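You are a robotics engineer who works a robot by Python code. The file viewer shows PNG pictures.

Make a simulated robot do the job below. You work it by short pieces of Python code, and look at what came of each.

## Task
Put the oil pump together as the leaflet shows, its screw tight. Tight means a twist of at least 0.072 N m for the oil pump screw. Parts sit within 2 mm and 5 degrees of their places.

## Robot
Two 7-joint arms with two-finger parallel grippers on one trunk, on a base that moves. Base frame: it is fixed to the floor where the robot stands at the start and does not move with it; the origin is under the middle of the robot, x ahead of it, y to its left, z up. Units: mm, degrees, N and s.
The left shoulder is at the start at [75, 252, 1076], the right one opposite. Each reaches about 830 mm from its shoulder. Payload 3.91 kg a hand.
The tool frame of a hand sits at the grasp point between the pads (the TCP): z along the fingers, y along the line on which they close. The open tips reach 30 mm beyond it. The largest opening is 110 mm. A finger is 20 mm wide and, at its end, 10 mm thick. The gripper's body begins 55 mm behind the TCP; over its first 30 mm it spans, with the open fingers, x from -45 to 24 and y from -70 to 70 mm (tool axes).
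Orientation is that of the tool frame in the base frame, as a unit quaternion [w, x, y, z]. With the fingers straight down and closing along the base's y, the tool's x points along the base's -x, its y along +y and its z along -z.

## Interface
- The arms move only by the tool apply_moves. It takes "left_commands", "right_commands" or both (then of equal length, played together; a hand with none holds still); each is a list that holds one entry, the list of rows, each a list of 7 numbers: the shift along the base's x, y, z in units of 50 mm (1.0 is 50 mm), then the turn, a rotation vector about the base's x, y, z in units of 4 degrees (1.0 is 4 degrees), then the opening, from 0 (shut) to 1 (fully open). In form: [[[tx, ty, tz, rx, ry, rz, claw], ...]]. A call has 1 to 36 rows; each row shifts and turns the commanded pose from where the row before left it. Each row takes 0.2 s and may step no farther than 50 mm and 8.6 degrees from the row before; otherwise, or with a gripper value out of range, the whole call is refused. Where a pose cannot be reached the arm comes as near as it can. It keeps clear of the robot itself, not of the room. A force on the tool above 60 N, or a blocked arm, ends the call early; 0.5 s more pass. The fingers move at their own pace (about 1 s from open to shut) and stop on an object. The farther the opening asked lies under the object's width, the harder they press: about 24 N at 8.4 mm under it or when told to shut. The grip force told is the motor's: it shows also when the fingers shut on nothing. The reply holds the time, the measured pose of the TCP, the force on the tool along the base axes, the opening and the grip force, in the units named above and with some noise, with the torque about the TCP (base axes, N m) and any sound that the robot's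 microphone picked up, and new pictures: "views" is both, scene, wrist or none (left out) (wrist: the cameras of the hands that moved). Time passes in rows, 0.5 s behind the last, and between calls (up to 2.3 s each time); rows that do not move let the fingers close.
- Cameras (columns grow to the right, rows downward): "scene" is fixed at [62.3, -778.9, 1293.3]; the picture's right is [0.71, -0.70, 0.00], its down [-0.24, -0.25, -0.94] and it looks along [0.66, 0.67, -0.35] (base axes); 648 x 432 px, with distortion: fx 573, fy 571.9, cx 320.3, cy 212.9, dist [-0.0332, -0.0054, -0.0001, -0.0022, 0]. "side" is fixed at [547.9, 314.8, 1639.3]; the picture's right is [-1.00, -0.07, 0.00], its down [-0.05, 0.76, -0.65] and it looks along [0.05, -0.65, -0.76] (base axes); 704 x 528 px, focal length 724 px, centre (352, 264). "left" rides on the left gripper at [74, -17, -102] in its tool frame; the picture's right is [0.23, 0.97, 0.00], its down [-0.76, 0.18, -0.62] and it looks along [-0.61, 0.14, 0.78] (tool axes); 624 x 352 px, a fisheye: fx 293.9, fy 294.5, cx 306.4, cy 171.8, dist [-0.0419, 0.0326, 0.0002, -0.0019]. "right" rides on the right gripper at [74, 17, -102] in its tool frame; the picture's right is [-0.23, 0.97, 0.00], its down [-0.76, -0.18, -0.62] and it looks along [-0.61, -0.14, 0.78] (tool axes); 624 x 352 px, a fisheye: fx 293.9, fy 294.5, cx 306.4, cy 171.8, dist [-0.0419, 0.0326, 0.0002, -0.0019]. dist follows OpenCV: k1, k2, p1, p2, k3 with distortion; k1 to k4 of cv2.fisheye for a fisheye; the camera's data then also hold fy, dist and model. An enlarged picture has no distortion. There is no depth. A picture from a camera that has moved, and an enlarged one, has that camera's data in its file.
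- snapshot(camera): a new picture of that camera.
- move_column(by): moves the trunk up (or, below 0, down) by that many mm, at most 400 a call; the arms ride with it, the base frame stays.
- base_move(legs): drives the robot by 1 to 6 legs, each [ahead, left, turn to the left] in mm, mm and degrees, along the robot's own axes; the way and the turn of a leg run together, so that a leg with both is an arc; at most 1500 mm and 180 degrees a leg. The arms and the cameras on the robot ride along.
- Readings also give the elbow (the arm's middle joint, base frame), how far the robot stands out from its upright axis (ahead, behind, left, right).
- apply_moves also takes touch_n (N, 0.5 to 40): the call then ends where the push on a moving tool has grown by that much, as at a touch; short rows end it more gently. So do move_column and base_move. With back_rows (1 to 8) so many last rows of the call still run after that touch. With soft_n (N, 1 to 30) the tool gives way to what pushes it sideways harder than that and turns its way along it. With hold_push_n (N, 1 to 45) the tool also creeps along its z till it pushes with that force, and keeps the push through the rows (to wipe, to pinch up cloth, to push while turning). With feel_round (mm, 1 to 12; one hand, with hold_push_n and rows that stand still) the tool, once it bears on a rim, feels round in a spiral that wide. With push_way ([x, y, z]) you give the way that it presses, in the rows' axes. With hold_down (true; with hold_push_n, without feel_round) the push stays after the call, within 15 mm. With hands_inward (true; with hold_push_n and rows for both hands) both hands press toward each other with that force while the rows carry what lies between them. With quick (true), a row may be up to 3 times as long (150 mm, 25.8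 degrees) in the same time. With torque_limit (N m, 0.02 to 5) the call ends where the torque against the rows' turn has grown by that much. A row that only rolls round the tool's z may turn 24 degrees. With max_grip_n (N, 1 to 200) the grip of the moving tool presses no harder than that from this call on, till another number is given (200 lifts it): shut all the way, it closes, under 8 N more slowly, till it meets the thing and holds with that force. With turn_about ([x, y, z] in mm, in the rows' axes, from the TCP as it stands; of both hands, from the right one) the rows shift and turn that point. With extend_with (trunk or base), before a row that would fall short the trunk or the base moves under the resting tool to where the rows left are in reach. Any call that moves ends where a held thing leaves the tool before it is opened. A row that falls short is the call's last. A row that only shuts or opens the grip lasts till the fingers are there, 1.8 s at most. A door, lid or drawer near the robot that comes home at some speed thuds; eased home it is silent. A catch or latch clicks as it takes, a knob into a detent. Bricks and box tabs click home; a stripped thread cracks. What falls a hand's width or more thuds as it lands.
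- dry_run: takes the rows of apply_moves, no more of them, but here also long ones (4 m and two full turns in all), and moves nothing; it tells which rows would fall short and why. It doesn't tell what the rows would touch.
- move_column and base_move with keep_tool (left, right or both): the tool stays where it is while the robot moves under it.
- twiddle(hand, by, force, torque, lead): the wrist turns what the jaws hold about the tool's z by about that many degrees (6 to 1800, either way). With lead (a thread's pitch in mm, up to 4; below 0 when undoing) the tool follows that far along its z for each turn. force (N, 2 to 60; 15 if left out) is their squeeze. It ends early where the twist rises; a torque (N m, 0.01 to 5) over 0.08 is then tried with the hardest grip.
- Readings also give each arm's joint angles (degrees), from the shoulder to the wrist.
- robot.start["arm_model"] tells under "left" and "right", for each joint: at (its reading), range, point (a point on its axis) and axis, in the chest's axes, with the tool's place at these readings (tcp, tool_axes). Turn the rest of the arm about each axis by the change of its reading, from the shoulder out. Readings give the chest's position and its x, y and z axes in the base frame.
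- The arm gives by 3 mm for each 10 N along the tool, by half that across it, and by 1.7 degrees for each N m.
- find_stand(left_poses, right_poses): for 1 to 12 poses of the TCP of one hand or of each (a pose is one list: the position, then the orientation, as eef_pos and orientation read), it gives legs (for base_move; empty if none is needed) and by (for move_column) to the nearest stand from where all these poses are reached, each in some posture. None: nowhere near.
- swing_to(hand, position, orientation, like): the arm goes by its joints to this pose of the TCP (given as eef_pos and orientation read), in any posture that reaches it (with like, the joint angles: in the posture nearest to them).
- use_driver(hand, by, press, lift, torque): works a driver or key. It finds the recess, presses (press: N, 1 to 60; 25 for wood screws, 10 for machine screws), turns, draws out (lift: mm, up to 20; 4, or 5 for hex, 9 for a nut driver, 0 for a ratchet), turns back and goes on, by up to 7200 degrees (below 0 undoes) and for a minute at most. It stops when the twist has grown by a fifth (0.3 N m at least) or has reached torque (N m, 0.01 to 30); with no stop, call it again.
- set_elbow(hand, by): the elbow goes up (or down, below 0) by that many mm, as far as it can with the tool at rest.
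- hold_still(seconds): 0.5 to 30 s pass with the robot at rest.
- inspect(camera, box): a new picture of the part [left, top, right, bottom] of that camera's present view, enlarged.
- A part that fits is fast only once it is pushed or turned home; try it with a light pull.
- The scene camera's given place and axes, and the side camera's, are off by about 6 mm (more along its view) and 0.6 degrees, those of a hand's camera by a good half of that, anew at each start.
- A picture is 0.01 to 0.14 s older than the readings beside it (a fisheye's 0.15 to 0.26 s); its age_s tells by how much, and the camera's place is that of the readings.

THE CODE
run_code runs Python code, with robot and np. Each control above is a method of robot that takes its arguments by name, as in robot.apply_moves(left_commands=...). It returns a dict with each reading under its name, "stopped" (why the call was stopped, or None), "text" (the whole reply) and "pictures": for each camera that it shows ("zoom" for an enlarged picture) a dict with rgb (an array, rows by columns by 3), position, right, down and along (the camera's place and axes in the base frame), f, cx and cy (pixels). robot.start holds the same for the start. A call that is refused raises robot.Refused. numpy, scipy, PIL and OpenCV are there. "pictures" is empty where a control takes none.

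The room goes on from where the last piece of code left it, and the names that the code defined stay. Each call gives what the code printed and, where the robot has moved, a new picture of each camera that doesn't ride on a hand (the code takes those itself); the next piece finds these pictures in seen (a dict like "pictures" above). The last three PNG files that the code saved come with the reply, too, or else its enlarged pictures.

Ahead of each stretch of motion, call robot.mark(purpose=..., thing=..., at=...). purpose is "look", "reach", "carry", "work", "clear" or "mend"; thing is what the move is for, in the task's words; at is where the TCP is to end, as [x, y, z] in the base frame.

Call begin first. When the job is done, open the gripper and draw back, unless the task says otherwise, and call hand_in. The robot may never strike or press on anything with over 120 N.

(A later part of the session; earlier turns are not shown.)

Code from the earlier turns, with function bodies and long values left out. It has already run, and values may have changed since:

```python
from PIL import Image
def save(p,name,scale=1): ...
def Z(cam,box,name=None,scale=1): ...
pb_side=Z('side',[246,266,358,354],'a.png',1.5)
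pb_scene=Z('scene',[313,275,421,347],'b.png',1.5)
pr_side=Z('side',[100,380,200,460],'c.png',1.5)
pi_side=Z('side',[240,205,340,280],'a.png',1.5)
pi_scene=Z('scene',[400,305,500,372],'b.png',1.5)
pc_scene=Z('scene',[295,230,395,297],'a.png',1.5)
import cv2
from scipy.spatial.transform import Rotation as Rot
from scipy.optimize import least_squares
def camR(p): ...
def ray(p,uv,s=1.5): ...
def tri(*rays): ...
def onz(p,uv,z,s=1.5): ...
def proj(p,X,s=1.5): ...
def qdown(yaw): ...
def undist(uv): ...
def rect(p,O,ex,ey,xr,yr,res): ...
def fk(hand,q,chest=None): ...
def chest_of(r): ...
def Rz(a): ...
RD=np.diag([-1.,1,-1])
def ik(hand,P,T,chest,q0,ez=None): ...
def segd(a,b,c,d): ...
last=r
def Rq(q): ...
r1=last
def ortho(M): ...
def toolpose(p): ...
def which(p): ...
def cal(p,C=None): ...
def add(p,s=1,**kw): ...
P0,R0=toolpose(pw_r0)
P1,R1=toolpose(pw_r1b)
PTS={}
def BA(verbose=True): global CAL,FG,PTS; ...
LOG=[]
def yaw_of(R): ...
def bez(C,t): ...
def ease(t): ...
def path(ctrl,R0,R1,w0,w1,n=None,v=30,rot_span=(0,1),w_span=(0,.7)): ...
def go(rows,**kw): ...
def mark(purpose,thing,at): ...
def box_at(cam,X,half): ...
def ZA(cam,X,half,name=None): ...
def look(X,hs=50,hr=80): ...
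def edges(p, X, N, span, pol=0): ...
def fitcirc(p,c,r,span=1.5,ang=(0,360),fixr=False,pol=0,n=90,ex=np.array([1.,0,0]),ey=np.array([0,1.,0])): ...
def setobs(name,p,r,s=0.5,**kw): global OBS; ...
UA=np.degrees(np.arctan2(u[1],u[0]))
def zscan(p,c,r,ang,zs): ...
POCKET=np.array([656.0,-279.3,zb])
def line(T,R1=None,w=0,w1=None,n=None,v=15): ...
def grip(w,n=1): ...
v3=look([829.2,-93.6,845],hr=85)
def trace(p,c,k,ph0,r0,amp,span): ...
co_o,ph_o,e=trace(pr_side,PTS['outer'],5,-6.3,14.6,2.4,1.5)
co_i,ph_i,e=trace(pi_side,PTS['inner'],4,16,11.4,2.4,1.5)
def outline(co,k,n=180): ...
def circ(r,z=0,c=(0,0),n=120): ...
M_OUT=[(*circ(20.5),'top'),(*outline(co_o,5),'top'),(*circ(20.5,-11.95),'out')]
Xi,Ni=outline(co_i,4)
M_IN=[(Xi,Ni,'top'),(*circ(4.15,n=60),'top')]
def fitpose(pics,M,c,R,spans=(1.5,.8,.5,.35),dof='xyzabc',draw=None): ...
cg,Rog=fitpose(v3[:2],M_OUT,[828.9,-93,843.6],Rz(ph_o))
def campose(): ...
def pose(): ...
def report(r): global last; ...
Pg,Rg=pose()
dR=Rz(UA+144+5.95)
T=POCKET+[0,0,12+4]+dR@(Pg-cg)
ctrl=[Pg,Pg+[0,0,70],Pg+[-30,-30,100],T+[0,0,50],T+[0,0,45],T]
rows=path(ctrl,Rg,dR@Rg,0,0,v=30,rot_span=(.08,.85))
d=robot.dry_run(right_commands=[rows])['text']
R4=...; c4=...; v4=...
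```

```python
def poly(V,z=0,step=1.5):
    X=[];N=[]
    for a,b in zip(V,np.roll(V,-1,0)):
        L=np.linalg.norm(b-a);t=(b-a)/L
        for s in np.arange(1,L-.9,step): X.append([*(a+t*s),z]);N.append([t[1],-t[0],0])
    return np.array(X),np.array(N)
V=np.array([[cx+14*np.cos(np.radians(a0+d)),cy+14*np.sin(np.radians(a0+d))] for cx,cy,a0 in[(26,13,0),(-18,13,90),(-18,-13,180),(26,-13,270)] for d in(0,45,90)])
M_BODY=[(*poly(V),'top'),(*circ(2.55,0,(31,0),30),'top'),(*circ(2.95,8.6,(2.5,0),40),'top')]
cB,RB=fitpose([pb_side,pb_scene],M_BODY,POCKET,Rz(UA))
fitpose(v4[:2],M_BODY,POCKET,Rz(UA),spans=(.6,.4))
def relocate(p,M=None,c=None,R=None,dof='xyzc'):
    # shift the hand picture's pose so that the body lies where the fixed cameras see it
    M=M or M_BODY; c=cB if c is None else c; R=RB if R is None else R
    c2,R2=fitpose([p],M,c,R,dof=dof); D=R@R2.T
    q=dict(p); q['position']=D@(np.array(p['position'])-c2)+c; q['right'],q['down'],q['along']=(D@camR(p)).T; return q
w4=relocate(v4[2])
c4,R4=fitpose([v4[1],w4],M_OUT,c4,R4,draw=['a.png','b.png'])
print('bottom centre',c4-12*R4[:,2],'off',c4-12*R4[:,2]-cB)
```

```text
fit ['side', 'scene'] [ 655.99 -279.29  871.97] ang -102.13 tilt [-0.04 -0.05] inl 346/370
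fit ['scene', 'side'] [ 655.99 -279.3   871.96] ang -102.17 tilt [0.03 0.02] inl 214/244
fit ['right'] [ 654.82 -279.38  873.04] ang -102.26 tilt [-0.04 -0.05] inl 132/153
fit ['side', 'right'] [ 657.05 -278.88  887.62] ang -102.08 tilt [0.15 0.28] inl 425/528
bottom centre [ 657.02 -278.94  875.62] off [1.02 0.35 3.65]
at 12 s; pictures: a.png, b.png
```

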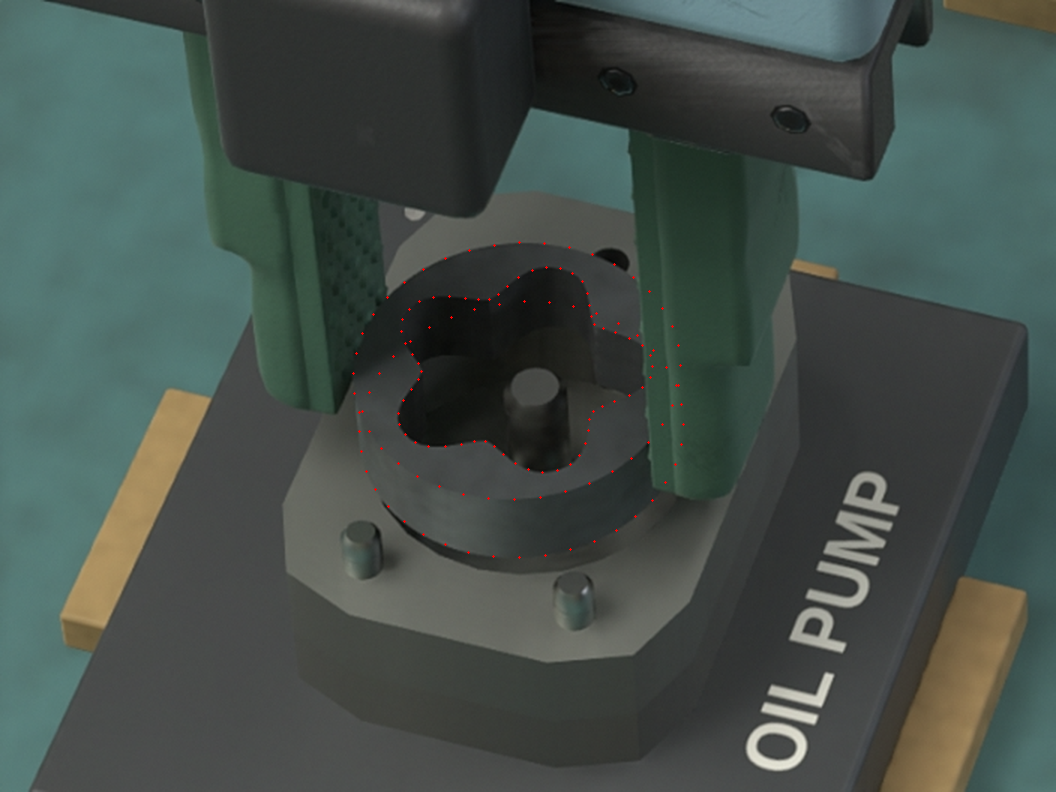

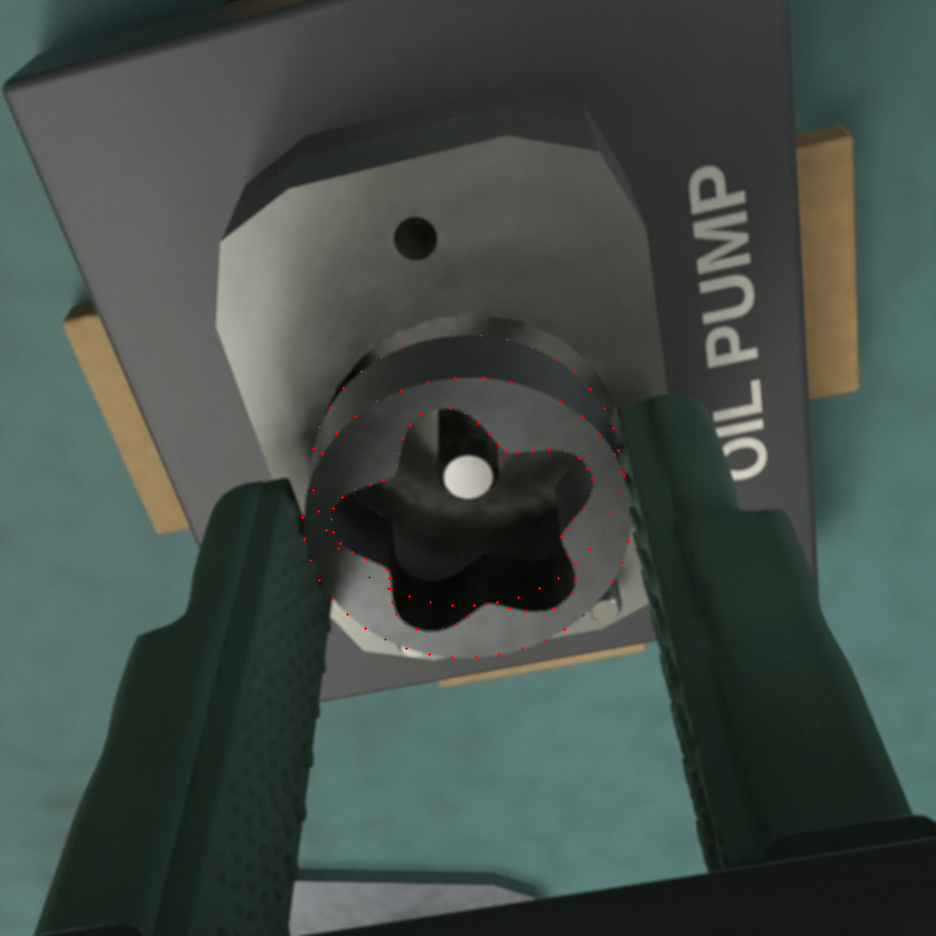

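```python
def rel(d,rot=(0,0,0),w=0,n=2): return [[*map(float,np.array(d)/50/n),*map(float,np.array(rot)/4/n),w/110]]*n
go(rel([-1.02,-.35,-2.6]))
def meas(M,c,R,X=None,hr=100,use=(1,2),draw=None,**kw):
    v=list(look(cB+[0,0,8] if X is None else X,hr=hr))
    if 2 in use: v[2]=relocate(v[2])
    c,R=fitpose([v[i] for i in use],M,c,R,draw=draw,**kw); return c,R,v
c4,R4,v=meas(M_OUT,c4+[-1,-.35,-2.6],R4); print('off',c4-12*R4[:,2]-cB)
```

```text
stopped: None | t 12.9 pose [ 655.94 -280.11  909.67] yaw 78.00 tilt [-0.19  0.1 ] read [657.2, -280.3, 909.6] F [-0.3, -0.2, -0.3] T [-0.02, -0.01, 0.03] w 40.1 g 23.4
   q [-6.1, 90.7, 41.7, 123.2, 93.0, -93.2, -18.4] elbow [476.1, -524.6, 1080.7] chest [175.6, -26.1, 1086.6] {"right joints allow a turn about the tool's z of": [190.0, -150.0]}
fit ['right'] [ 657.13 -279.02  873.3 ] ang -102.25 tilt [-0.04 -0.05] inl 133/152
fit ['side', 'right'] [ 655.14 -280.58  884.8 ] ang -102.08 tilt [0.15 0.2 ] inl 409/509
off [-0.89 -1.33  0.83]
at 13 s; pictures: scene, side, a.png, b.png, c.png
```

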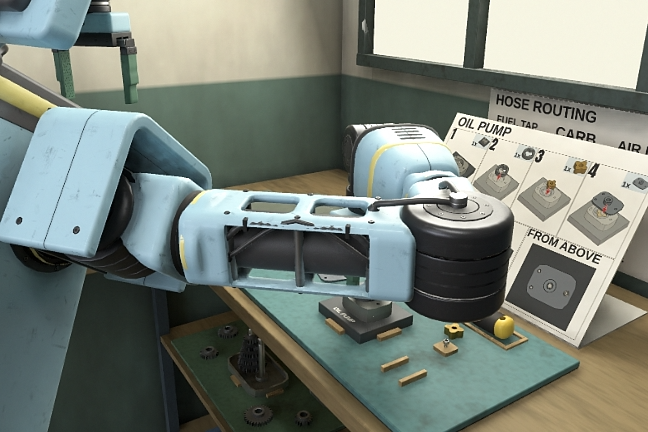

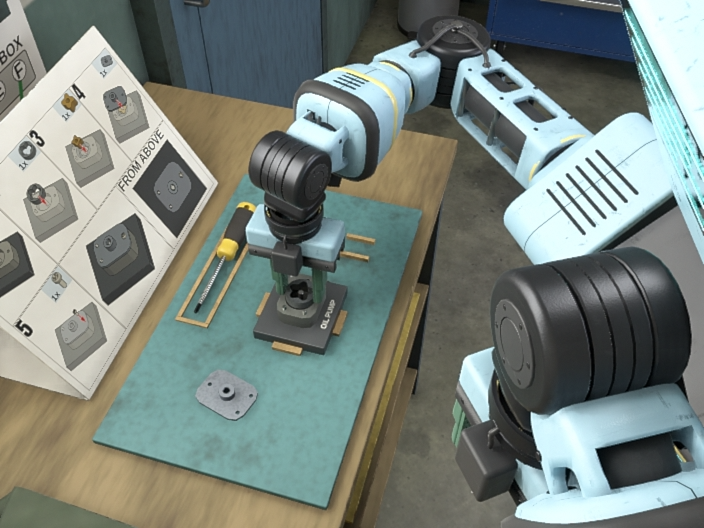

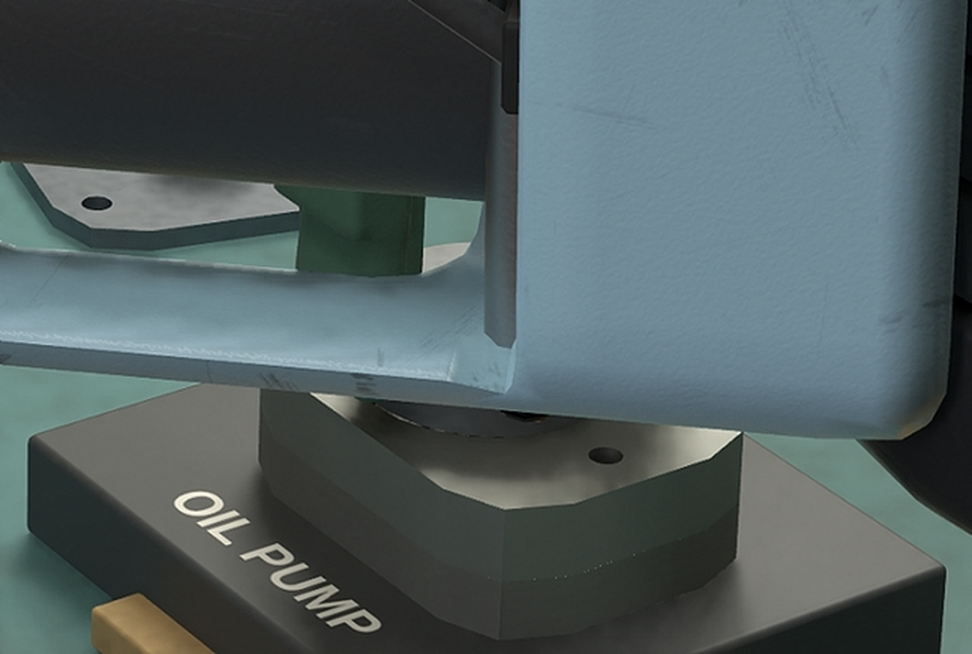

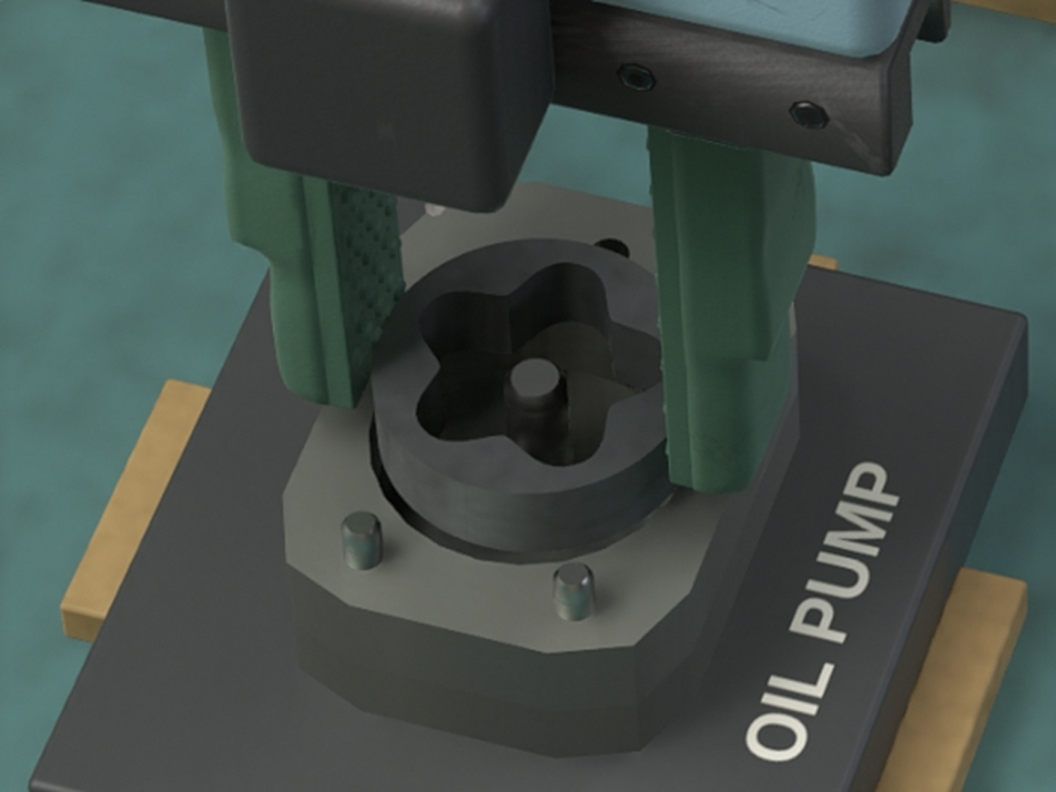

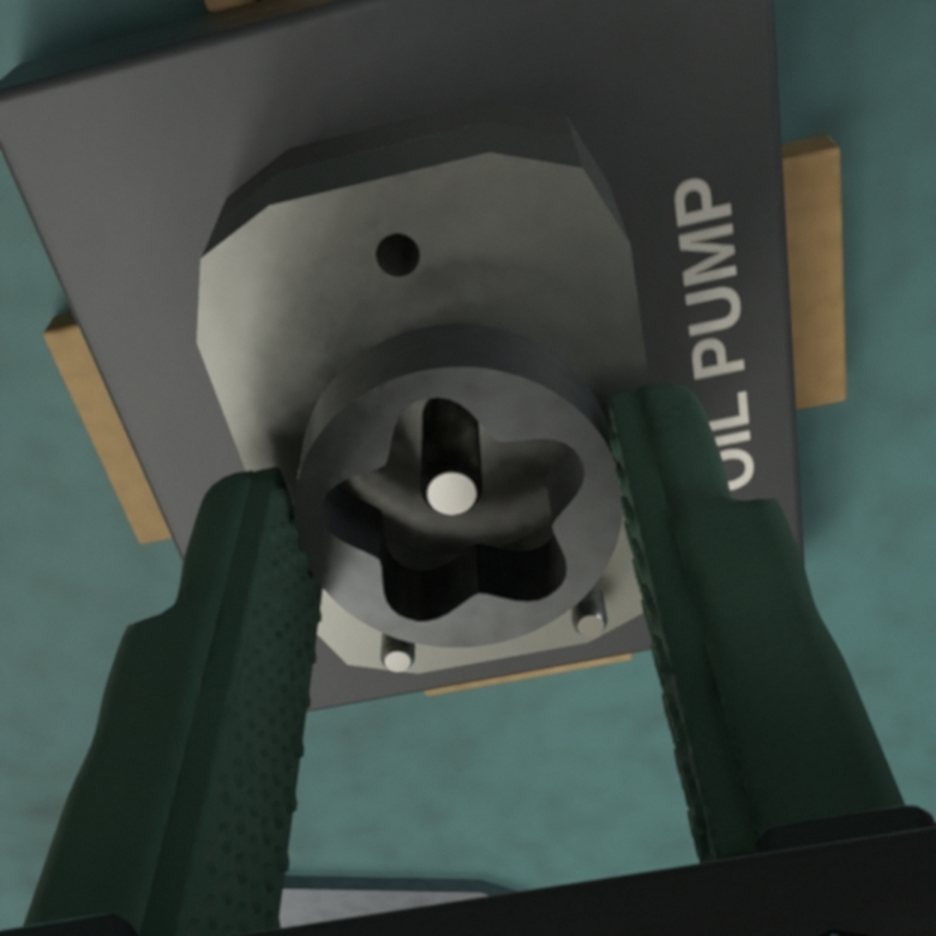

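```python
def look(X,hs=50,hr=80,show=(0,1,2)):
    return tuple(ZA(c,X,h,n if i in show else None) for i,(c,h,n) in enumerate([('scene',hs,'a.png'),('side',hs,'b.png'),('right',hr,'c.png')]))
def meas(M,c,R,X=None,hr=100,use=(1,2),draw=None,show=(1,),**kw):
    v=list(look(cB+[0,0,8] if X is None else X,hr=hr,show=show))
    if 2 in use: v[2]=relocate(v[2])
    c,R=fitpose([v[i] for i in use],M,c,R,draw=draw,**kw); return c,R,v
go(rel([.89,1.33,-.1],n=1))
c4,R4,v=meas(M_OUT,c4+[.89,1.33,-.1],R4); print('off',c4-12*R4[:,2]-cB)
```

```text
stopped: None | t 13.2 pose [ 656.41 -279.3   909.56] yaw 77.96 tilt [-0.26  0.05] read [658.0, -279.0, 909.4] F [1.3, 0.1, 0.2] T [-0.02, 0.02, -0.01] w 40.1 g 23.8
   q [-6.2, 91.0, 41.6, 123.0, 93.1, -92.9, -18.4] elbow [475.5, -529.0, 1083.3] chest [175.6, -26.1, 1086.6] {"right joints allow a turn about the tool's z of": [190.0, -150.0]}
fit ['right'] [ 656.38 -278.9   873.33] ang -102.38 tilt [-0.04 -0.05] inl 134/159
fit ['side', 'right'] [ 656.13 -280.01  884.27] ang -102.07 tilt [-0.02  0.16] inl 274/397
off [ 0.14 -0.76  0.3 ]
at 13 s; pictures: scene, side, b.png
```

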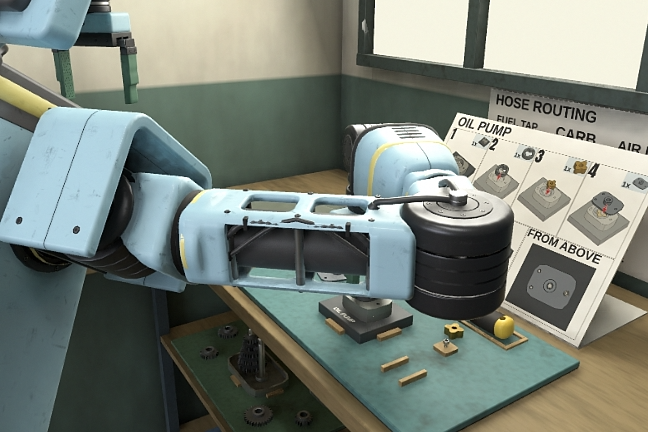

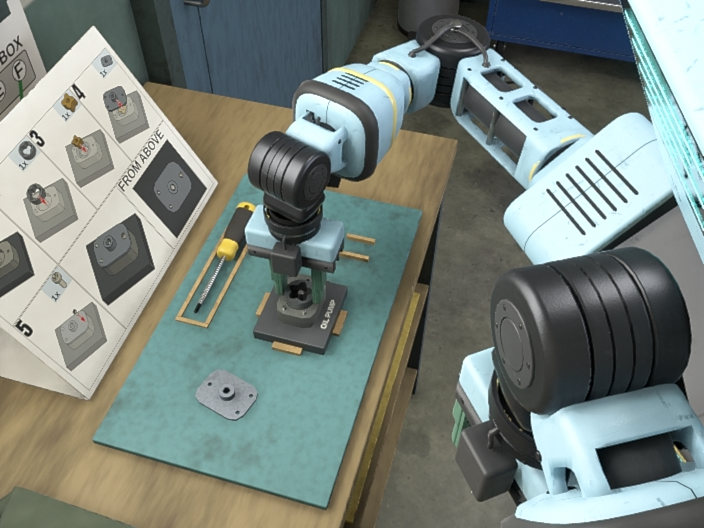

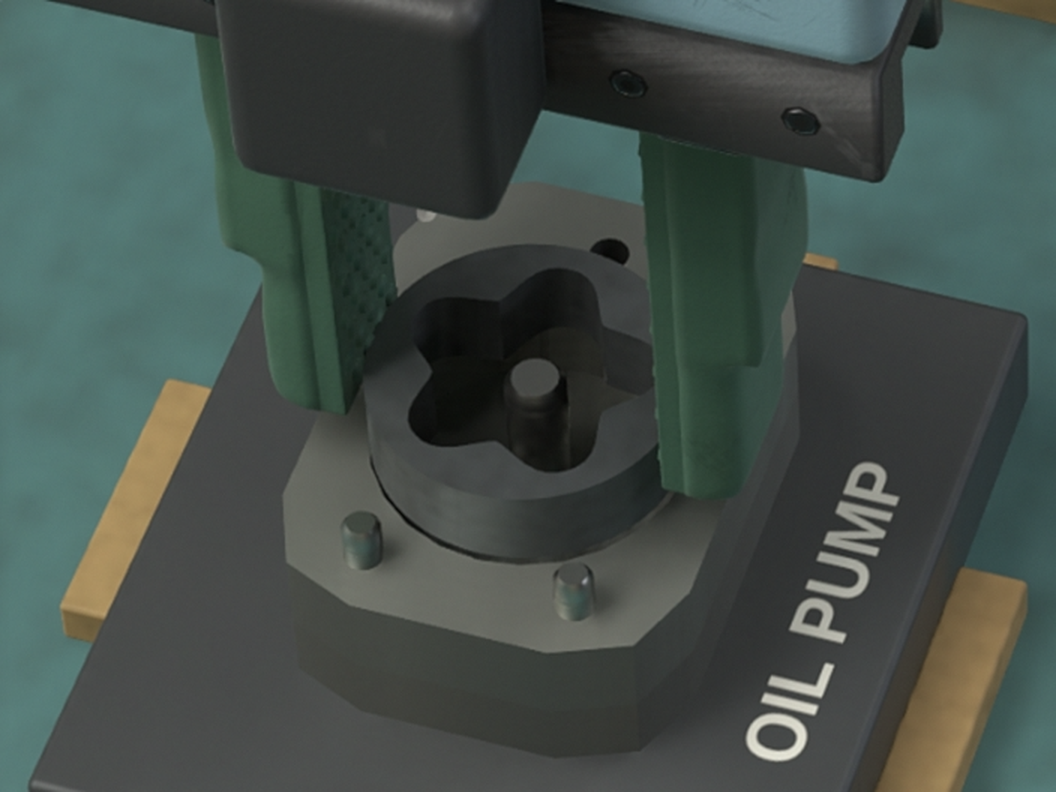

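```python
c4,R4,v=meas(M_OUT,c4,R4,show=()); print('off',c4-12*R4[:,2]-cB)
print(campose()[0],[p['age_s'] for p in v])
r=report(robot.hold_still(seconds=0.5))
c4,R4,v=meas(M_OUT,c4,R4); print('off',c4-12*R4[:,2]-cB)
```

```text
fit ['right'] [ 656.38 -278.9   873.32] ang -102.39 tilt [-0.04 -0.05] inl 132/160
fit ['side', 'right'] [ 656.13 -280.01  884.28] ang -102.06 tilt [-0.03  0.15] inl 275/400
off [ 0.14 -0.75  0.3 ]
[ 656.32 -278.99  909.48] [0.086, 0.096, 0.233]
stopped: None | t 13.7 pose [ 656.34 -279.29  909.49] yaw 77.96 tilt [-0.26  0.05] read [657.9, -279.0, 909.3] F [0.4, 0.8, -0.4] T [-0.02, 0.0, 0.0] w 40.1 g 23.7
   q [-6.2, 91.0, 41.6, 123.0, 93.1, -92.9, -18.4] elbow [475.5, -529.0, 1083.3] chest [175.6, -26.1, 1086.6] {'right_mean force': [-0.19, -0.01, -0.75]}
fit ['right'] [ 655.53 -279.56  873.39] ang -102.34 tilt [-0.04 -0.05] inl 131/163
fit ['side', 'right'] [ 656.19 -279.48  884.61] ang -102.13 tilt [0.15 0.22] inl 433/528
off [ 0.16 -0.24  0.63]
at 14 s; pictures: scene, side, b.png
```

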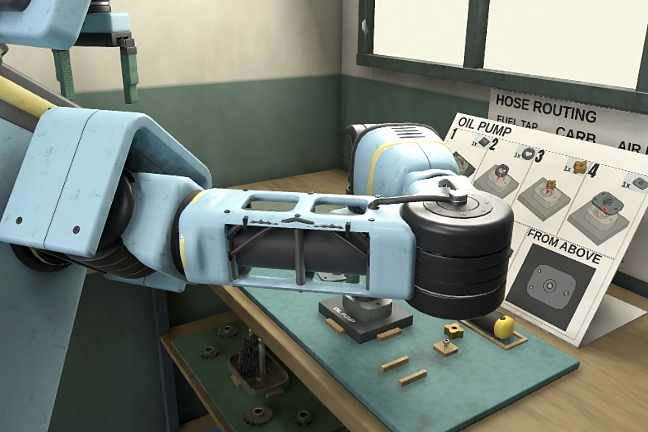

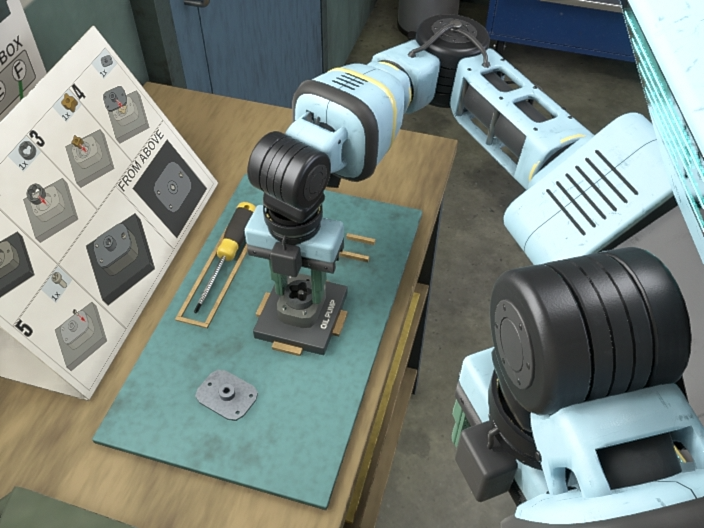

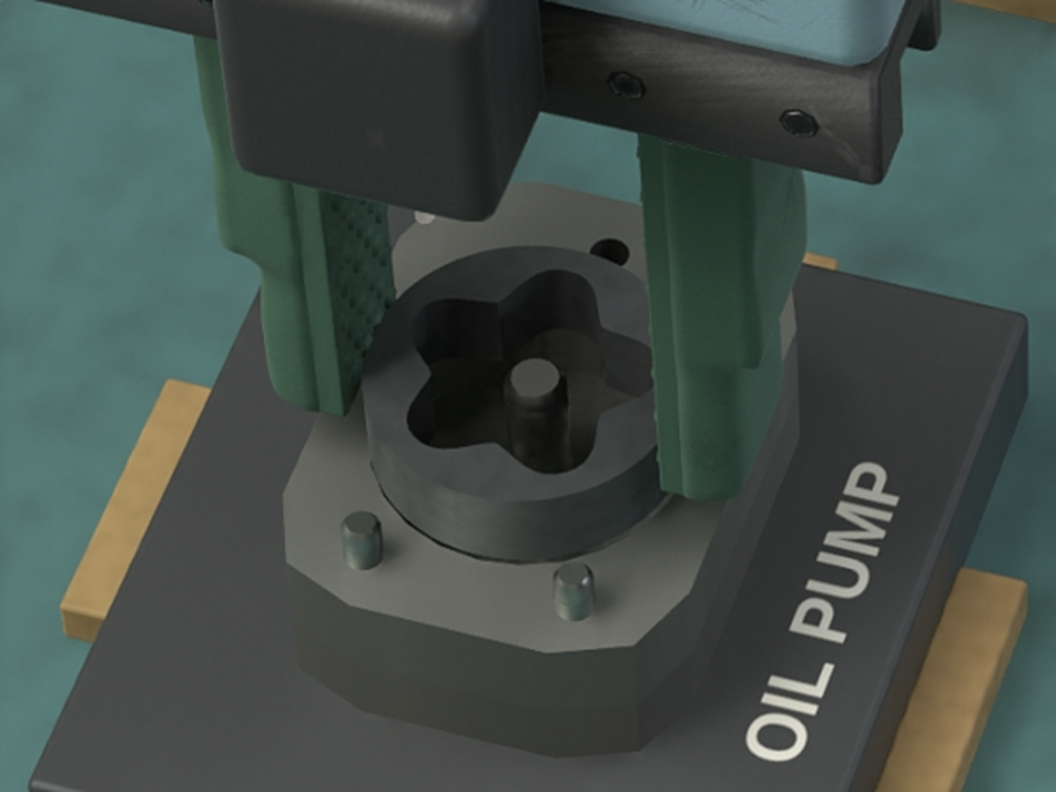

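```python
go(rel([-.16,.24,-.3],n=1)+rel([0,0,-6.3],n=8)+grip(0,2),touch_n=3)
P,R=pose()
c4,R4,v=meas(M_OUT,np.r_[cB[:2],P[2]-24.9],R4,show=(1,2)); print('off',c4-12*R4[:,2]-cB)
```

```text
stopped: stopped in row 5 (right hand): the force on the tool changed by as much as was asked; the commanded pose now lies on the row's line, as far along as the tool got | t 15.2 pose [ 655.92 -278.8   907.99] yaw 77.95 tilt [-0.27  0.02] read [656.8, -279.1, 908.6] F [-0.5, -1.2, -0.4] T [-0.01, 0.01, 0.01] w 40.1 g 23.9
   q [-6.3, 91.1, 41.3, 123.0, 93.0, -92.6, -18.3] elbow [477.9, -529.5, 1083.3] chest [175.6, -26.1, 1086.6] {"right joints allow a turn about the tool's z of": [190.0, -150.0], 'stopped in row 5 (right hand)': "the force on the tool changed by as much as was asked; the commanded pose now lies on the row's line, as far along as the tool got"}
fit ['right'] [ 655.5  -278.79  873.41] ang -102.33 tilt [-0.04 -0.05] inl 130/155
fit ['side', 'right'] [ 656.21 -279.14  882.77] ang -102.12 tilt [0.15 0.25] inl 388/501
off [ 0.18  0.09 -1.21]
at 15 s; pictures: scene, side, b.png, c.png
```

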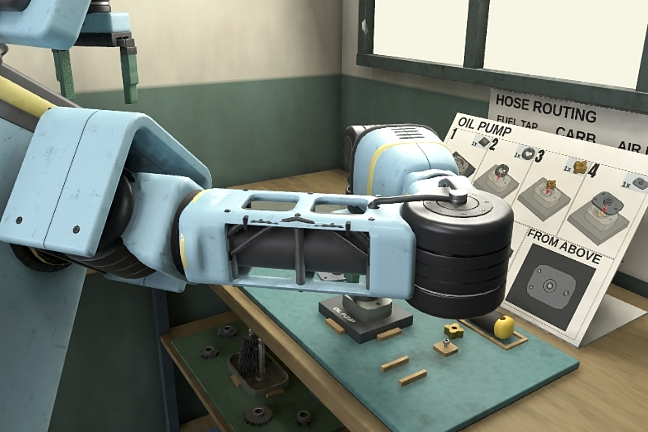

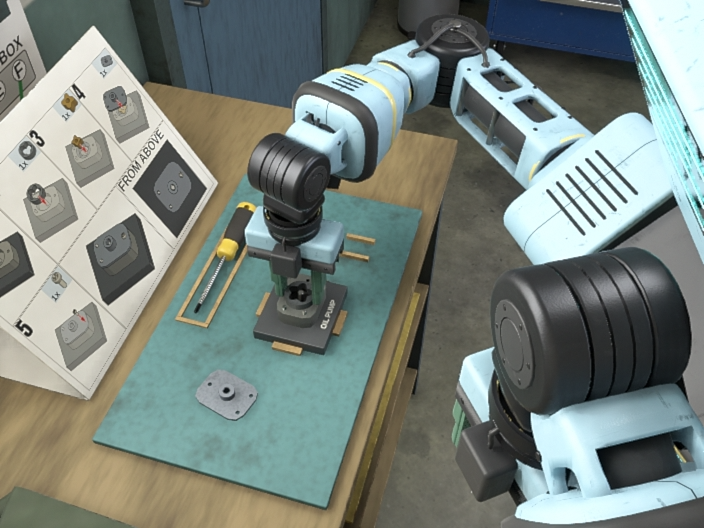

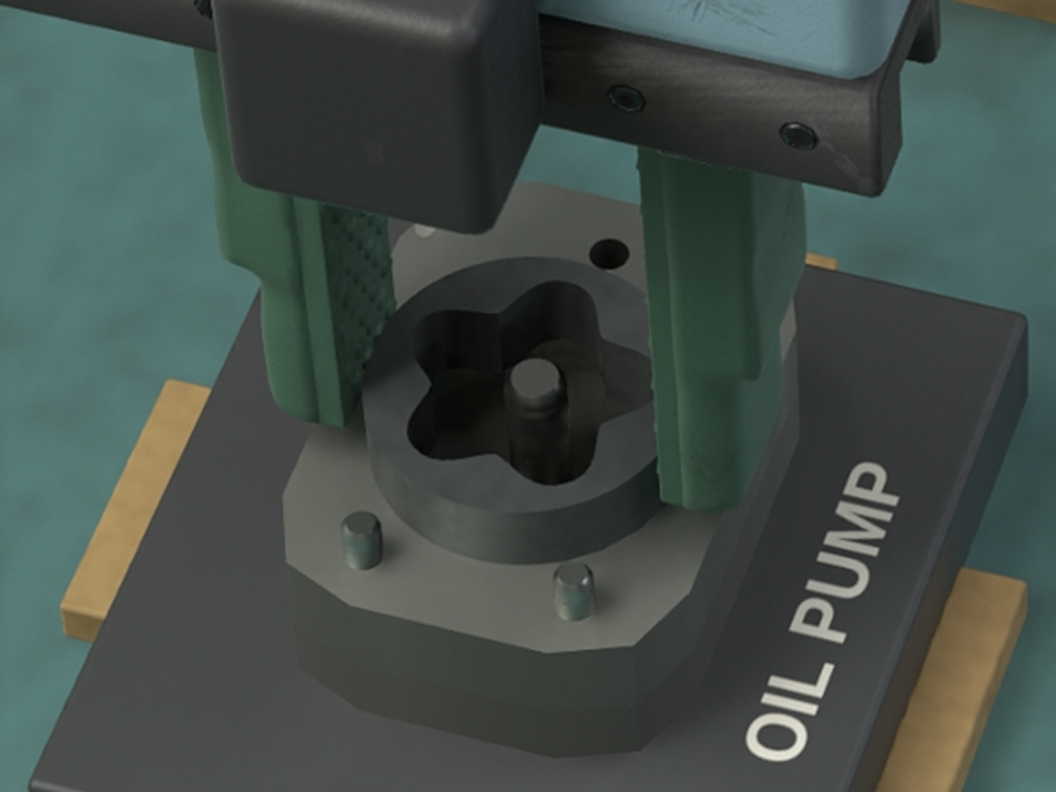

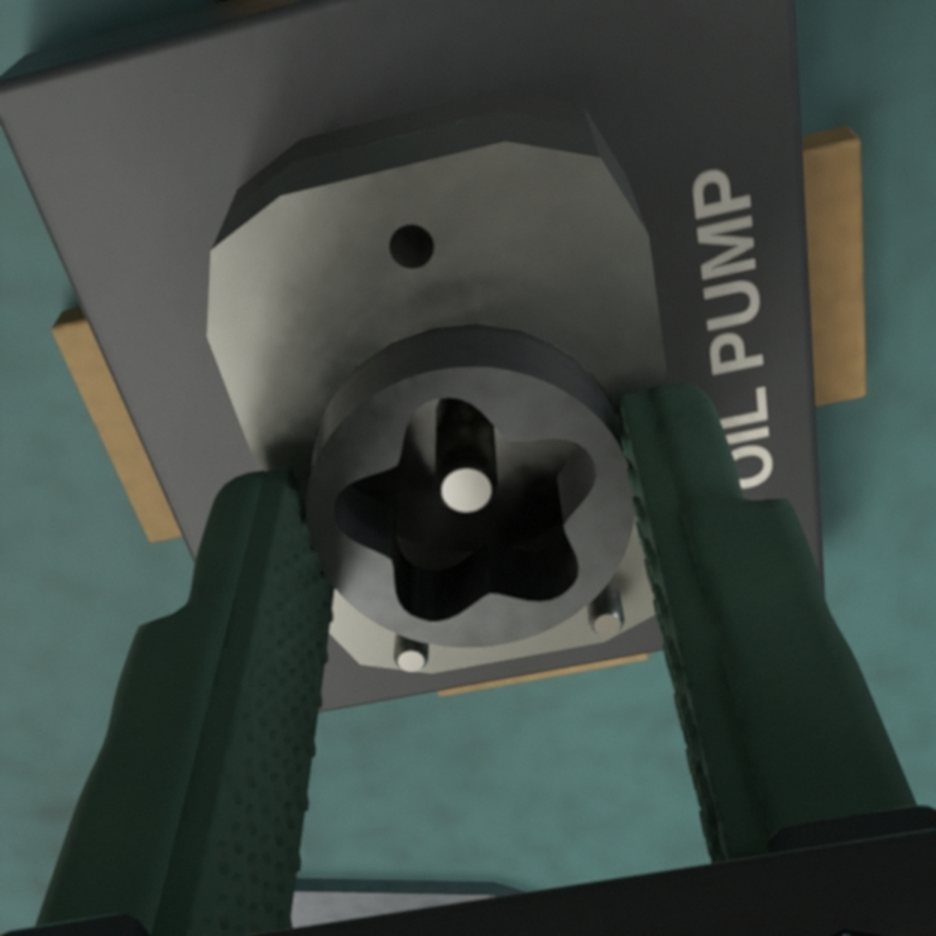

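```python
go(rel([-.2,-.1,-.8],n=1)+rel([0,0,-4.2],n=4)+grip(0,2),touch_n=6)
P,R=pose()
M_OUT_T=M_OUT[:2]
c4,R4,v=meas(M_OUT_T,np.r_[cB[:2],P[2]-24.9],R4,show=(1,2)); print('off',c4-12*R4[:,2]-cB)
```

```text
stopped: None | t 16.8 pose [ 656.91 -278.    903.47] yaw 77.85 tilt [-0.27 -0.2 ] read [657.4, -277.7, 903.5] F [0.3, -4.2, 1.1] T [-0.09, 0.0, -0.02] w 40.1 g 24.0
   q [-6.7, 91.4, 40.7, 123.1, 92.5, -91.9, -18.0] elbow [477.9, -525.9, 1081.2] chest [177.6, -26.4, 1086.8] {'right_mean force': [-0.62, -4.3, 0.81], "right joints allow a turn about the tool's z of": [190.0, -150.0]}
fit ['right'] [ 656.09 -278.3   873.67] ang -102.36 tilt [-0.04 -0.05] inl 125/159
fit ['side', 'right'] [ 656.04 -278.93  878.34] ang -102.14 tilt [0.06 0.45] inl 374/451
off [ 0.04  0.26 -5.63]
at 17 s; pictures: scene, side, b.png, c.png
```

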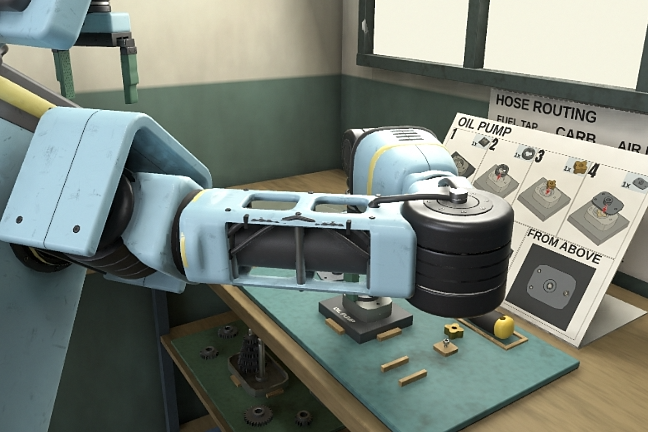

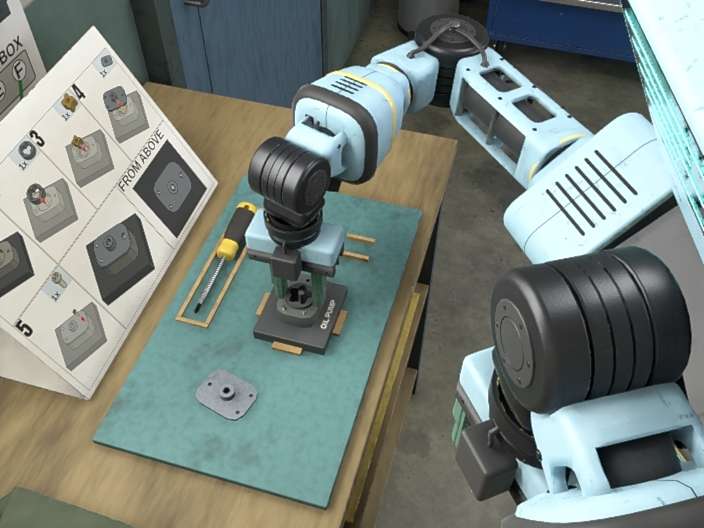

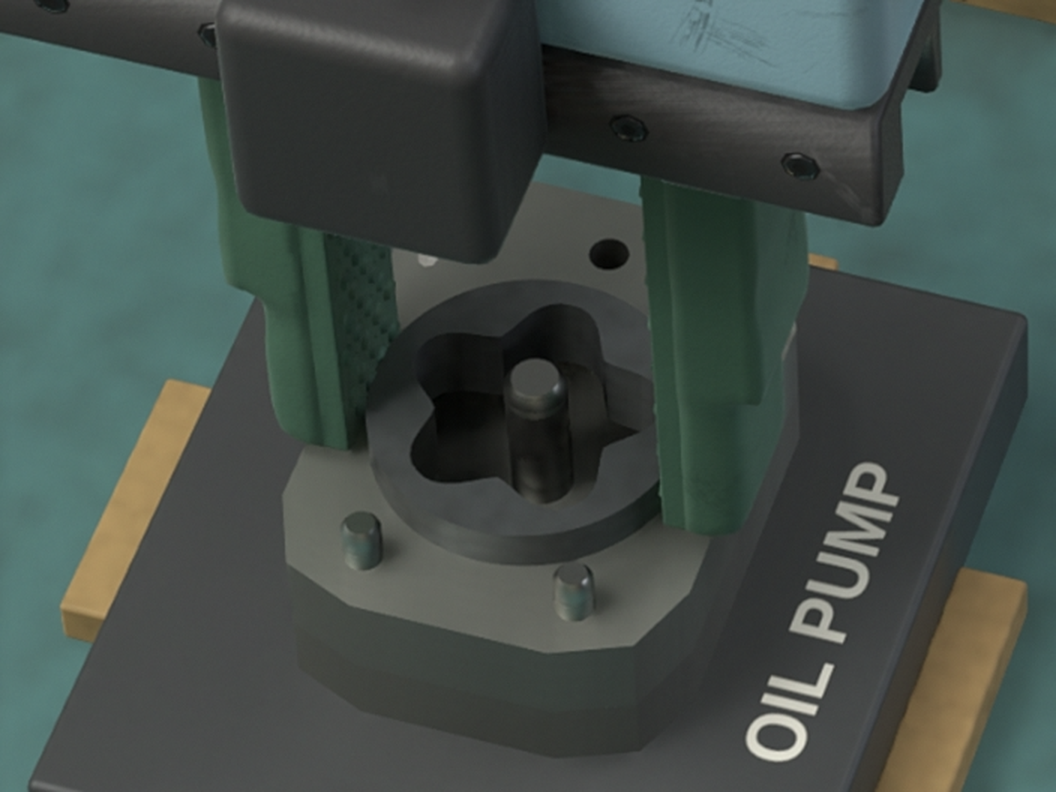

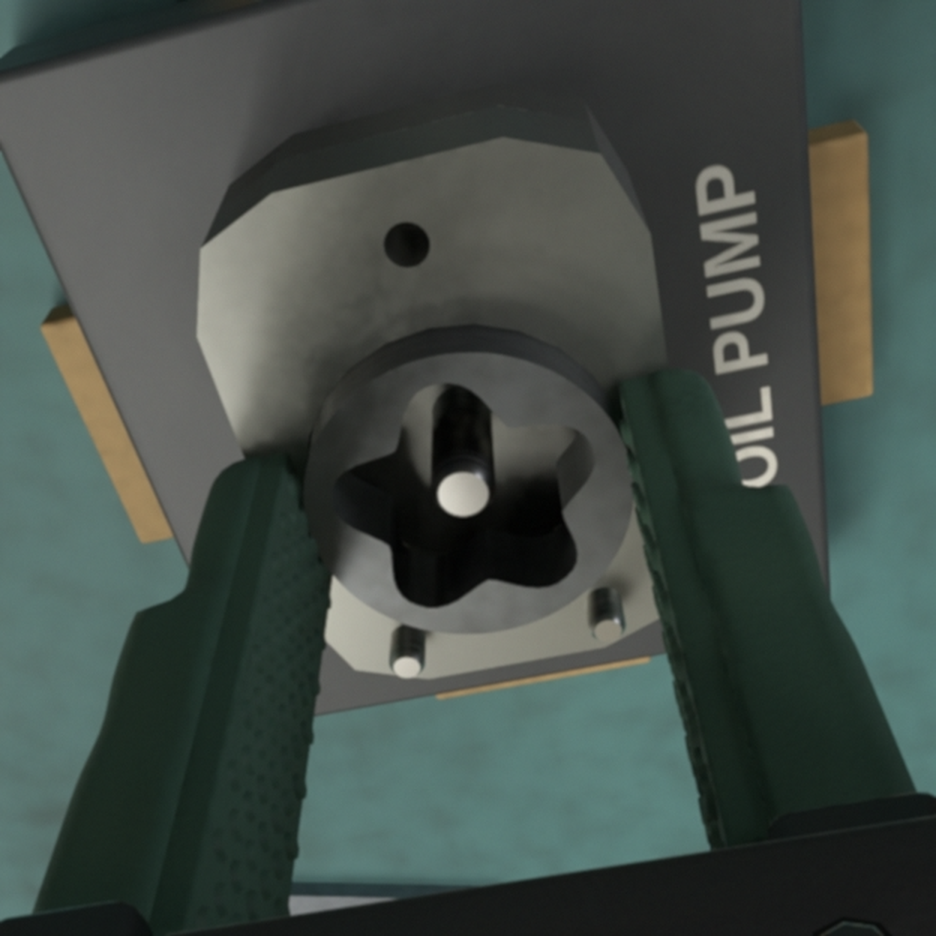

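```python
P,R=pose(); mark('clear','oil pump outer rotor',P+[0,-.7,-.4])
go(rel([-.1,-.7,-.4],n=1)+grip(0,1)+grip(48,3))
c4,R4,v=meas(M_OUT_T,cB+[0,0,-.3],R4,show=(1,2)); print('off',c4-cB)
```

```text
stopped: None | t 18.1 pose [ 656.49 -278.55  902.69] yaw 78.00 tilt [-0.11  0.19] read [658.0, -278.0, 901.8] F [0.1, -0.4, 1.3] T [0.02, 0.0, 0.0] w 48.1 g 0.0
   q [-6.5, 90.8, 40.7, 123.3, 92.3, -91.9, -18.3] elbow [476.4, -529.9, 1082.1] chest [177.7, -25.9, 1086.7] {'right_mean force': [-0.02, -0.42, 0.12], "right joints allow a turn about the tool's z of": [190.0, -150.0]}
fit ['right'] [ 655.08 -279.35  873.82] ang -102.23 tilt [-0.04 -0.05] inl 136/171
fit ['side', 'right'] [ 656.09 -279.29  871.43] ang -102.07 tilt [0.06 0.12] inl 341/466
off [ 0.1  -0.   -0.54]
at 18 s; pictures: scene, side, b.png, c.png
```

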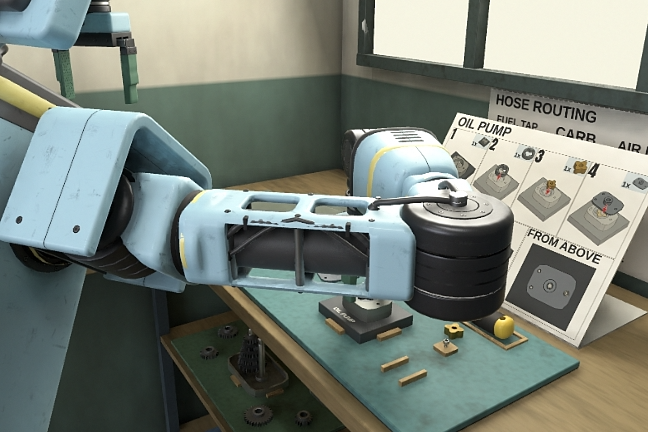

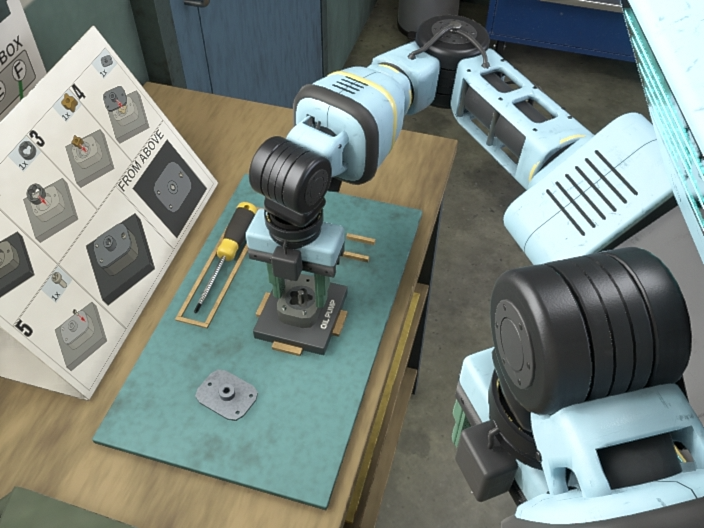

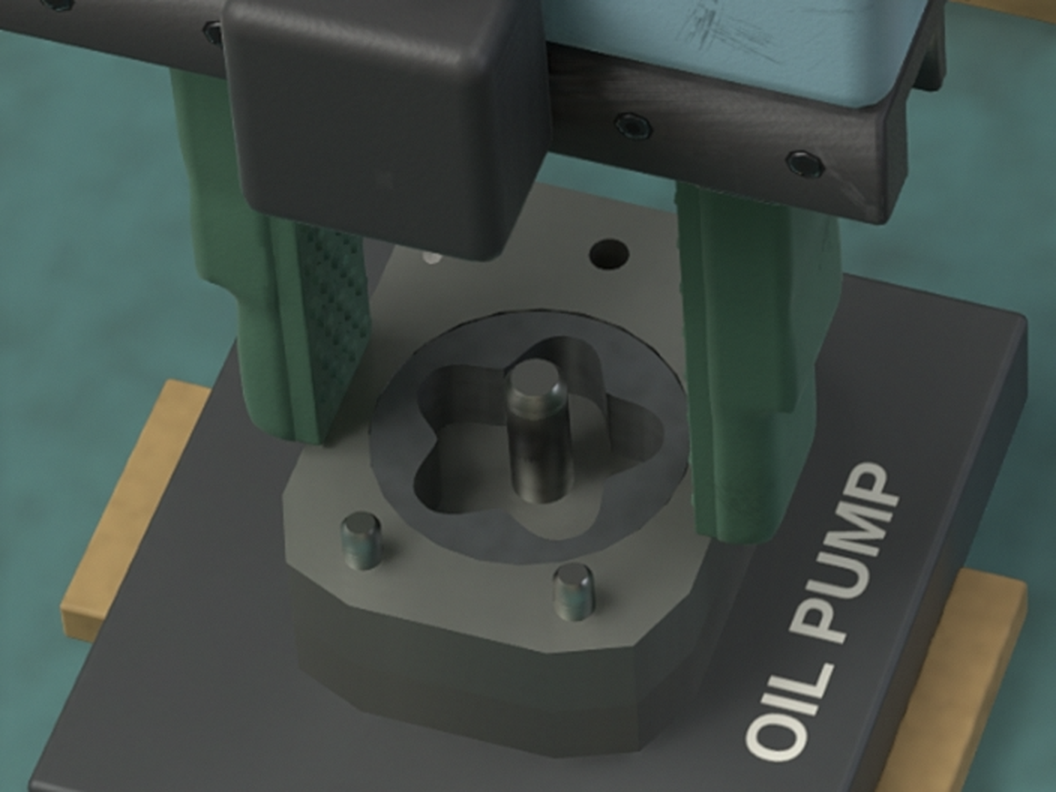

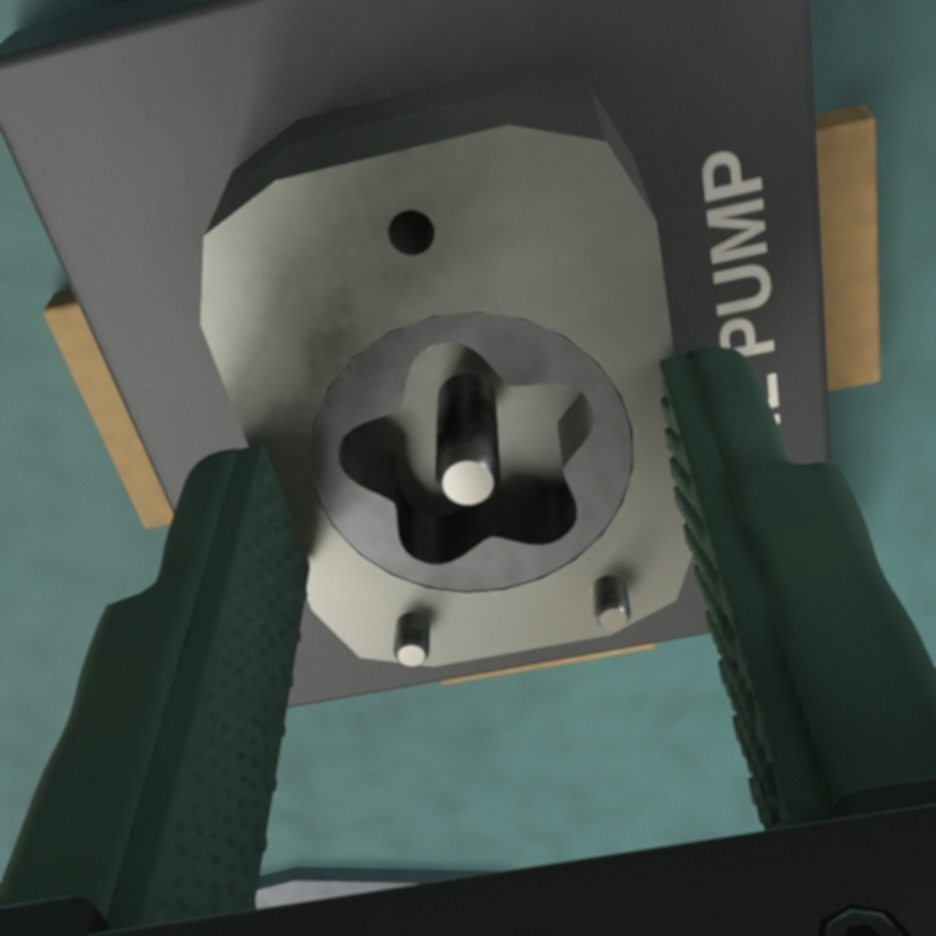

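```python
cO,RO=c4,R4
cI=np.array([714.66,-401.78,843.4]); P,R=pose(); T=cI+[0,0,24.6]
ctrl=[P,P+[0,0,40],P+[5,-10,40],T+[0,0,75],T+[0,0,60],T]
rows=path(ctrl,R,Rz(63.85)@RD,48,34,v=22,rot_span=(.12,.8),w_span=(.2,.7))
print((P+np.cumsum(np.array(rows)[:,:3],0)*50).round(0).tolist())
d=robot.dry_run(right_commands=[rows])['text'];print(d)
if d.startswith('every'):
    mark('reach','oil pump inner rotor',T); go(rows+grip(34))
    v=look(cI,hr=80,show=(1,2))
```

```text
[[657.0, -279.0, 906.0], [657.0, -279.0, 914.0], [659.0, -284.0, 925.0], [665.0, -296.0, 934.0], [673.0, -313.0, 937.0], [682.0, -331.0, 938.0], [691.0, -351.0, 936.0], [700.0, -370.0, 931.0], [708.0, -387.0, 922.0], [713.0, -397.0, 908.0], [714.0, -401.0, 892.0], [715.0, -402.0, 879.0], [715.0, -402.0, 871.0], [715.0, -402.0, 868.0]]
every row is in reach
stopped: None | t 21.3 pose [ 715.58 -402.62  867.99] yaw 64.02 tilt [-0.08  0.16] read [716.6, -401.9, 868.0] F [0.6, 0.4, 1.1] T [-0.02, 0.03, -0.02] w 33.5 g 0.0
   q [-3.1, 79.7, 39.2, 103.5, 82.8, -96.1, -31.2] elbow [442.0, -543.8, 1029.2] chest [177.7, -26.0, 1086.7] {"right joints allow a turn about the tool's z of": [200.0, -140.0]}
at 21 s; pictures: scene, side, b.png, c.png
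```

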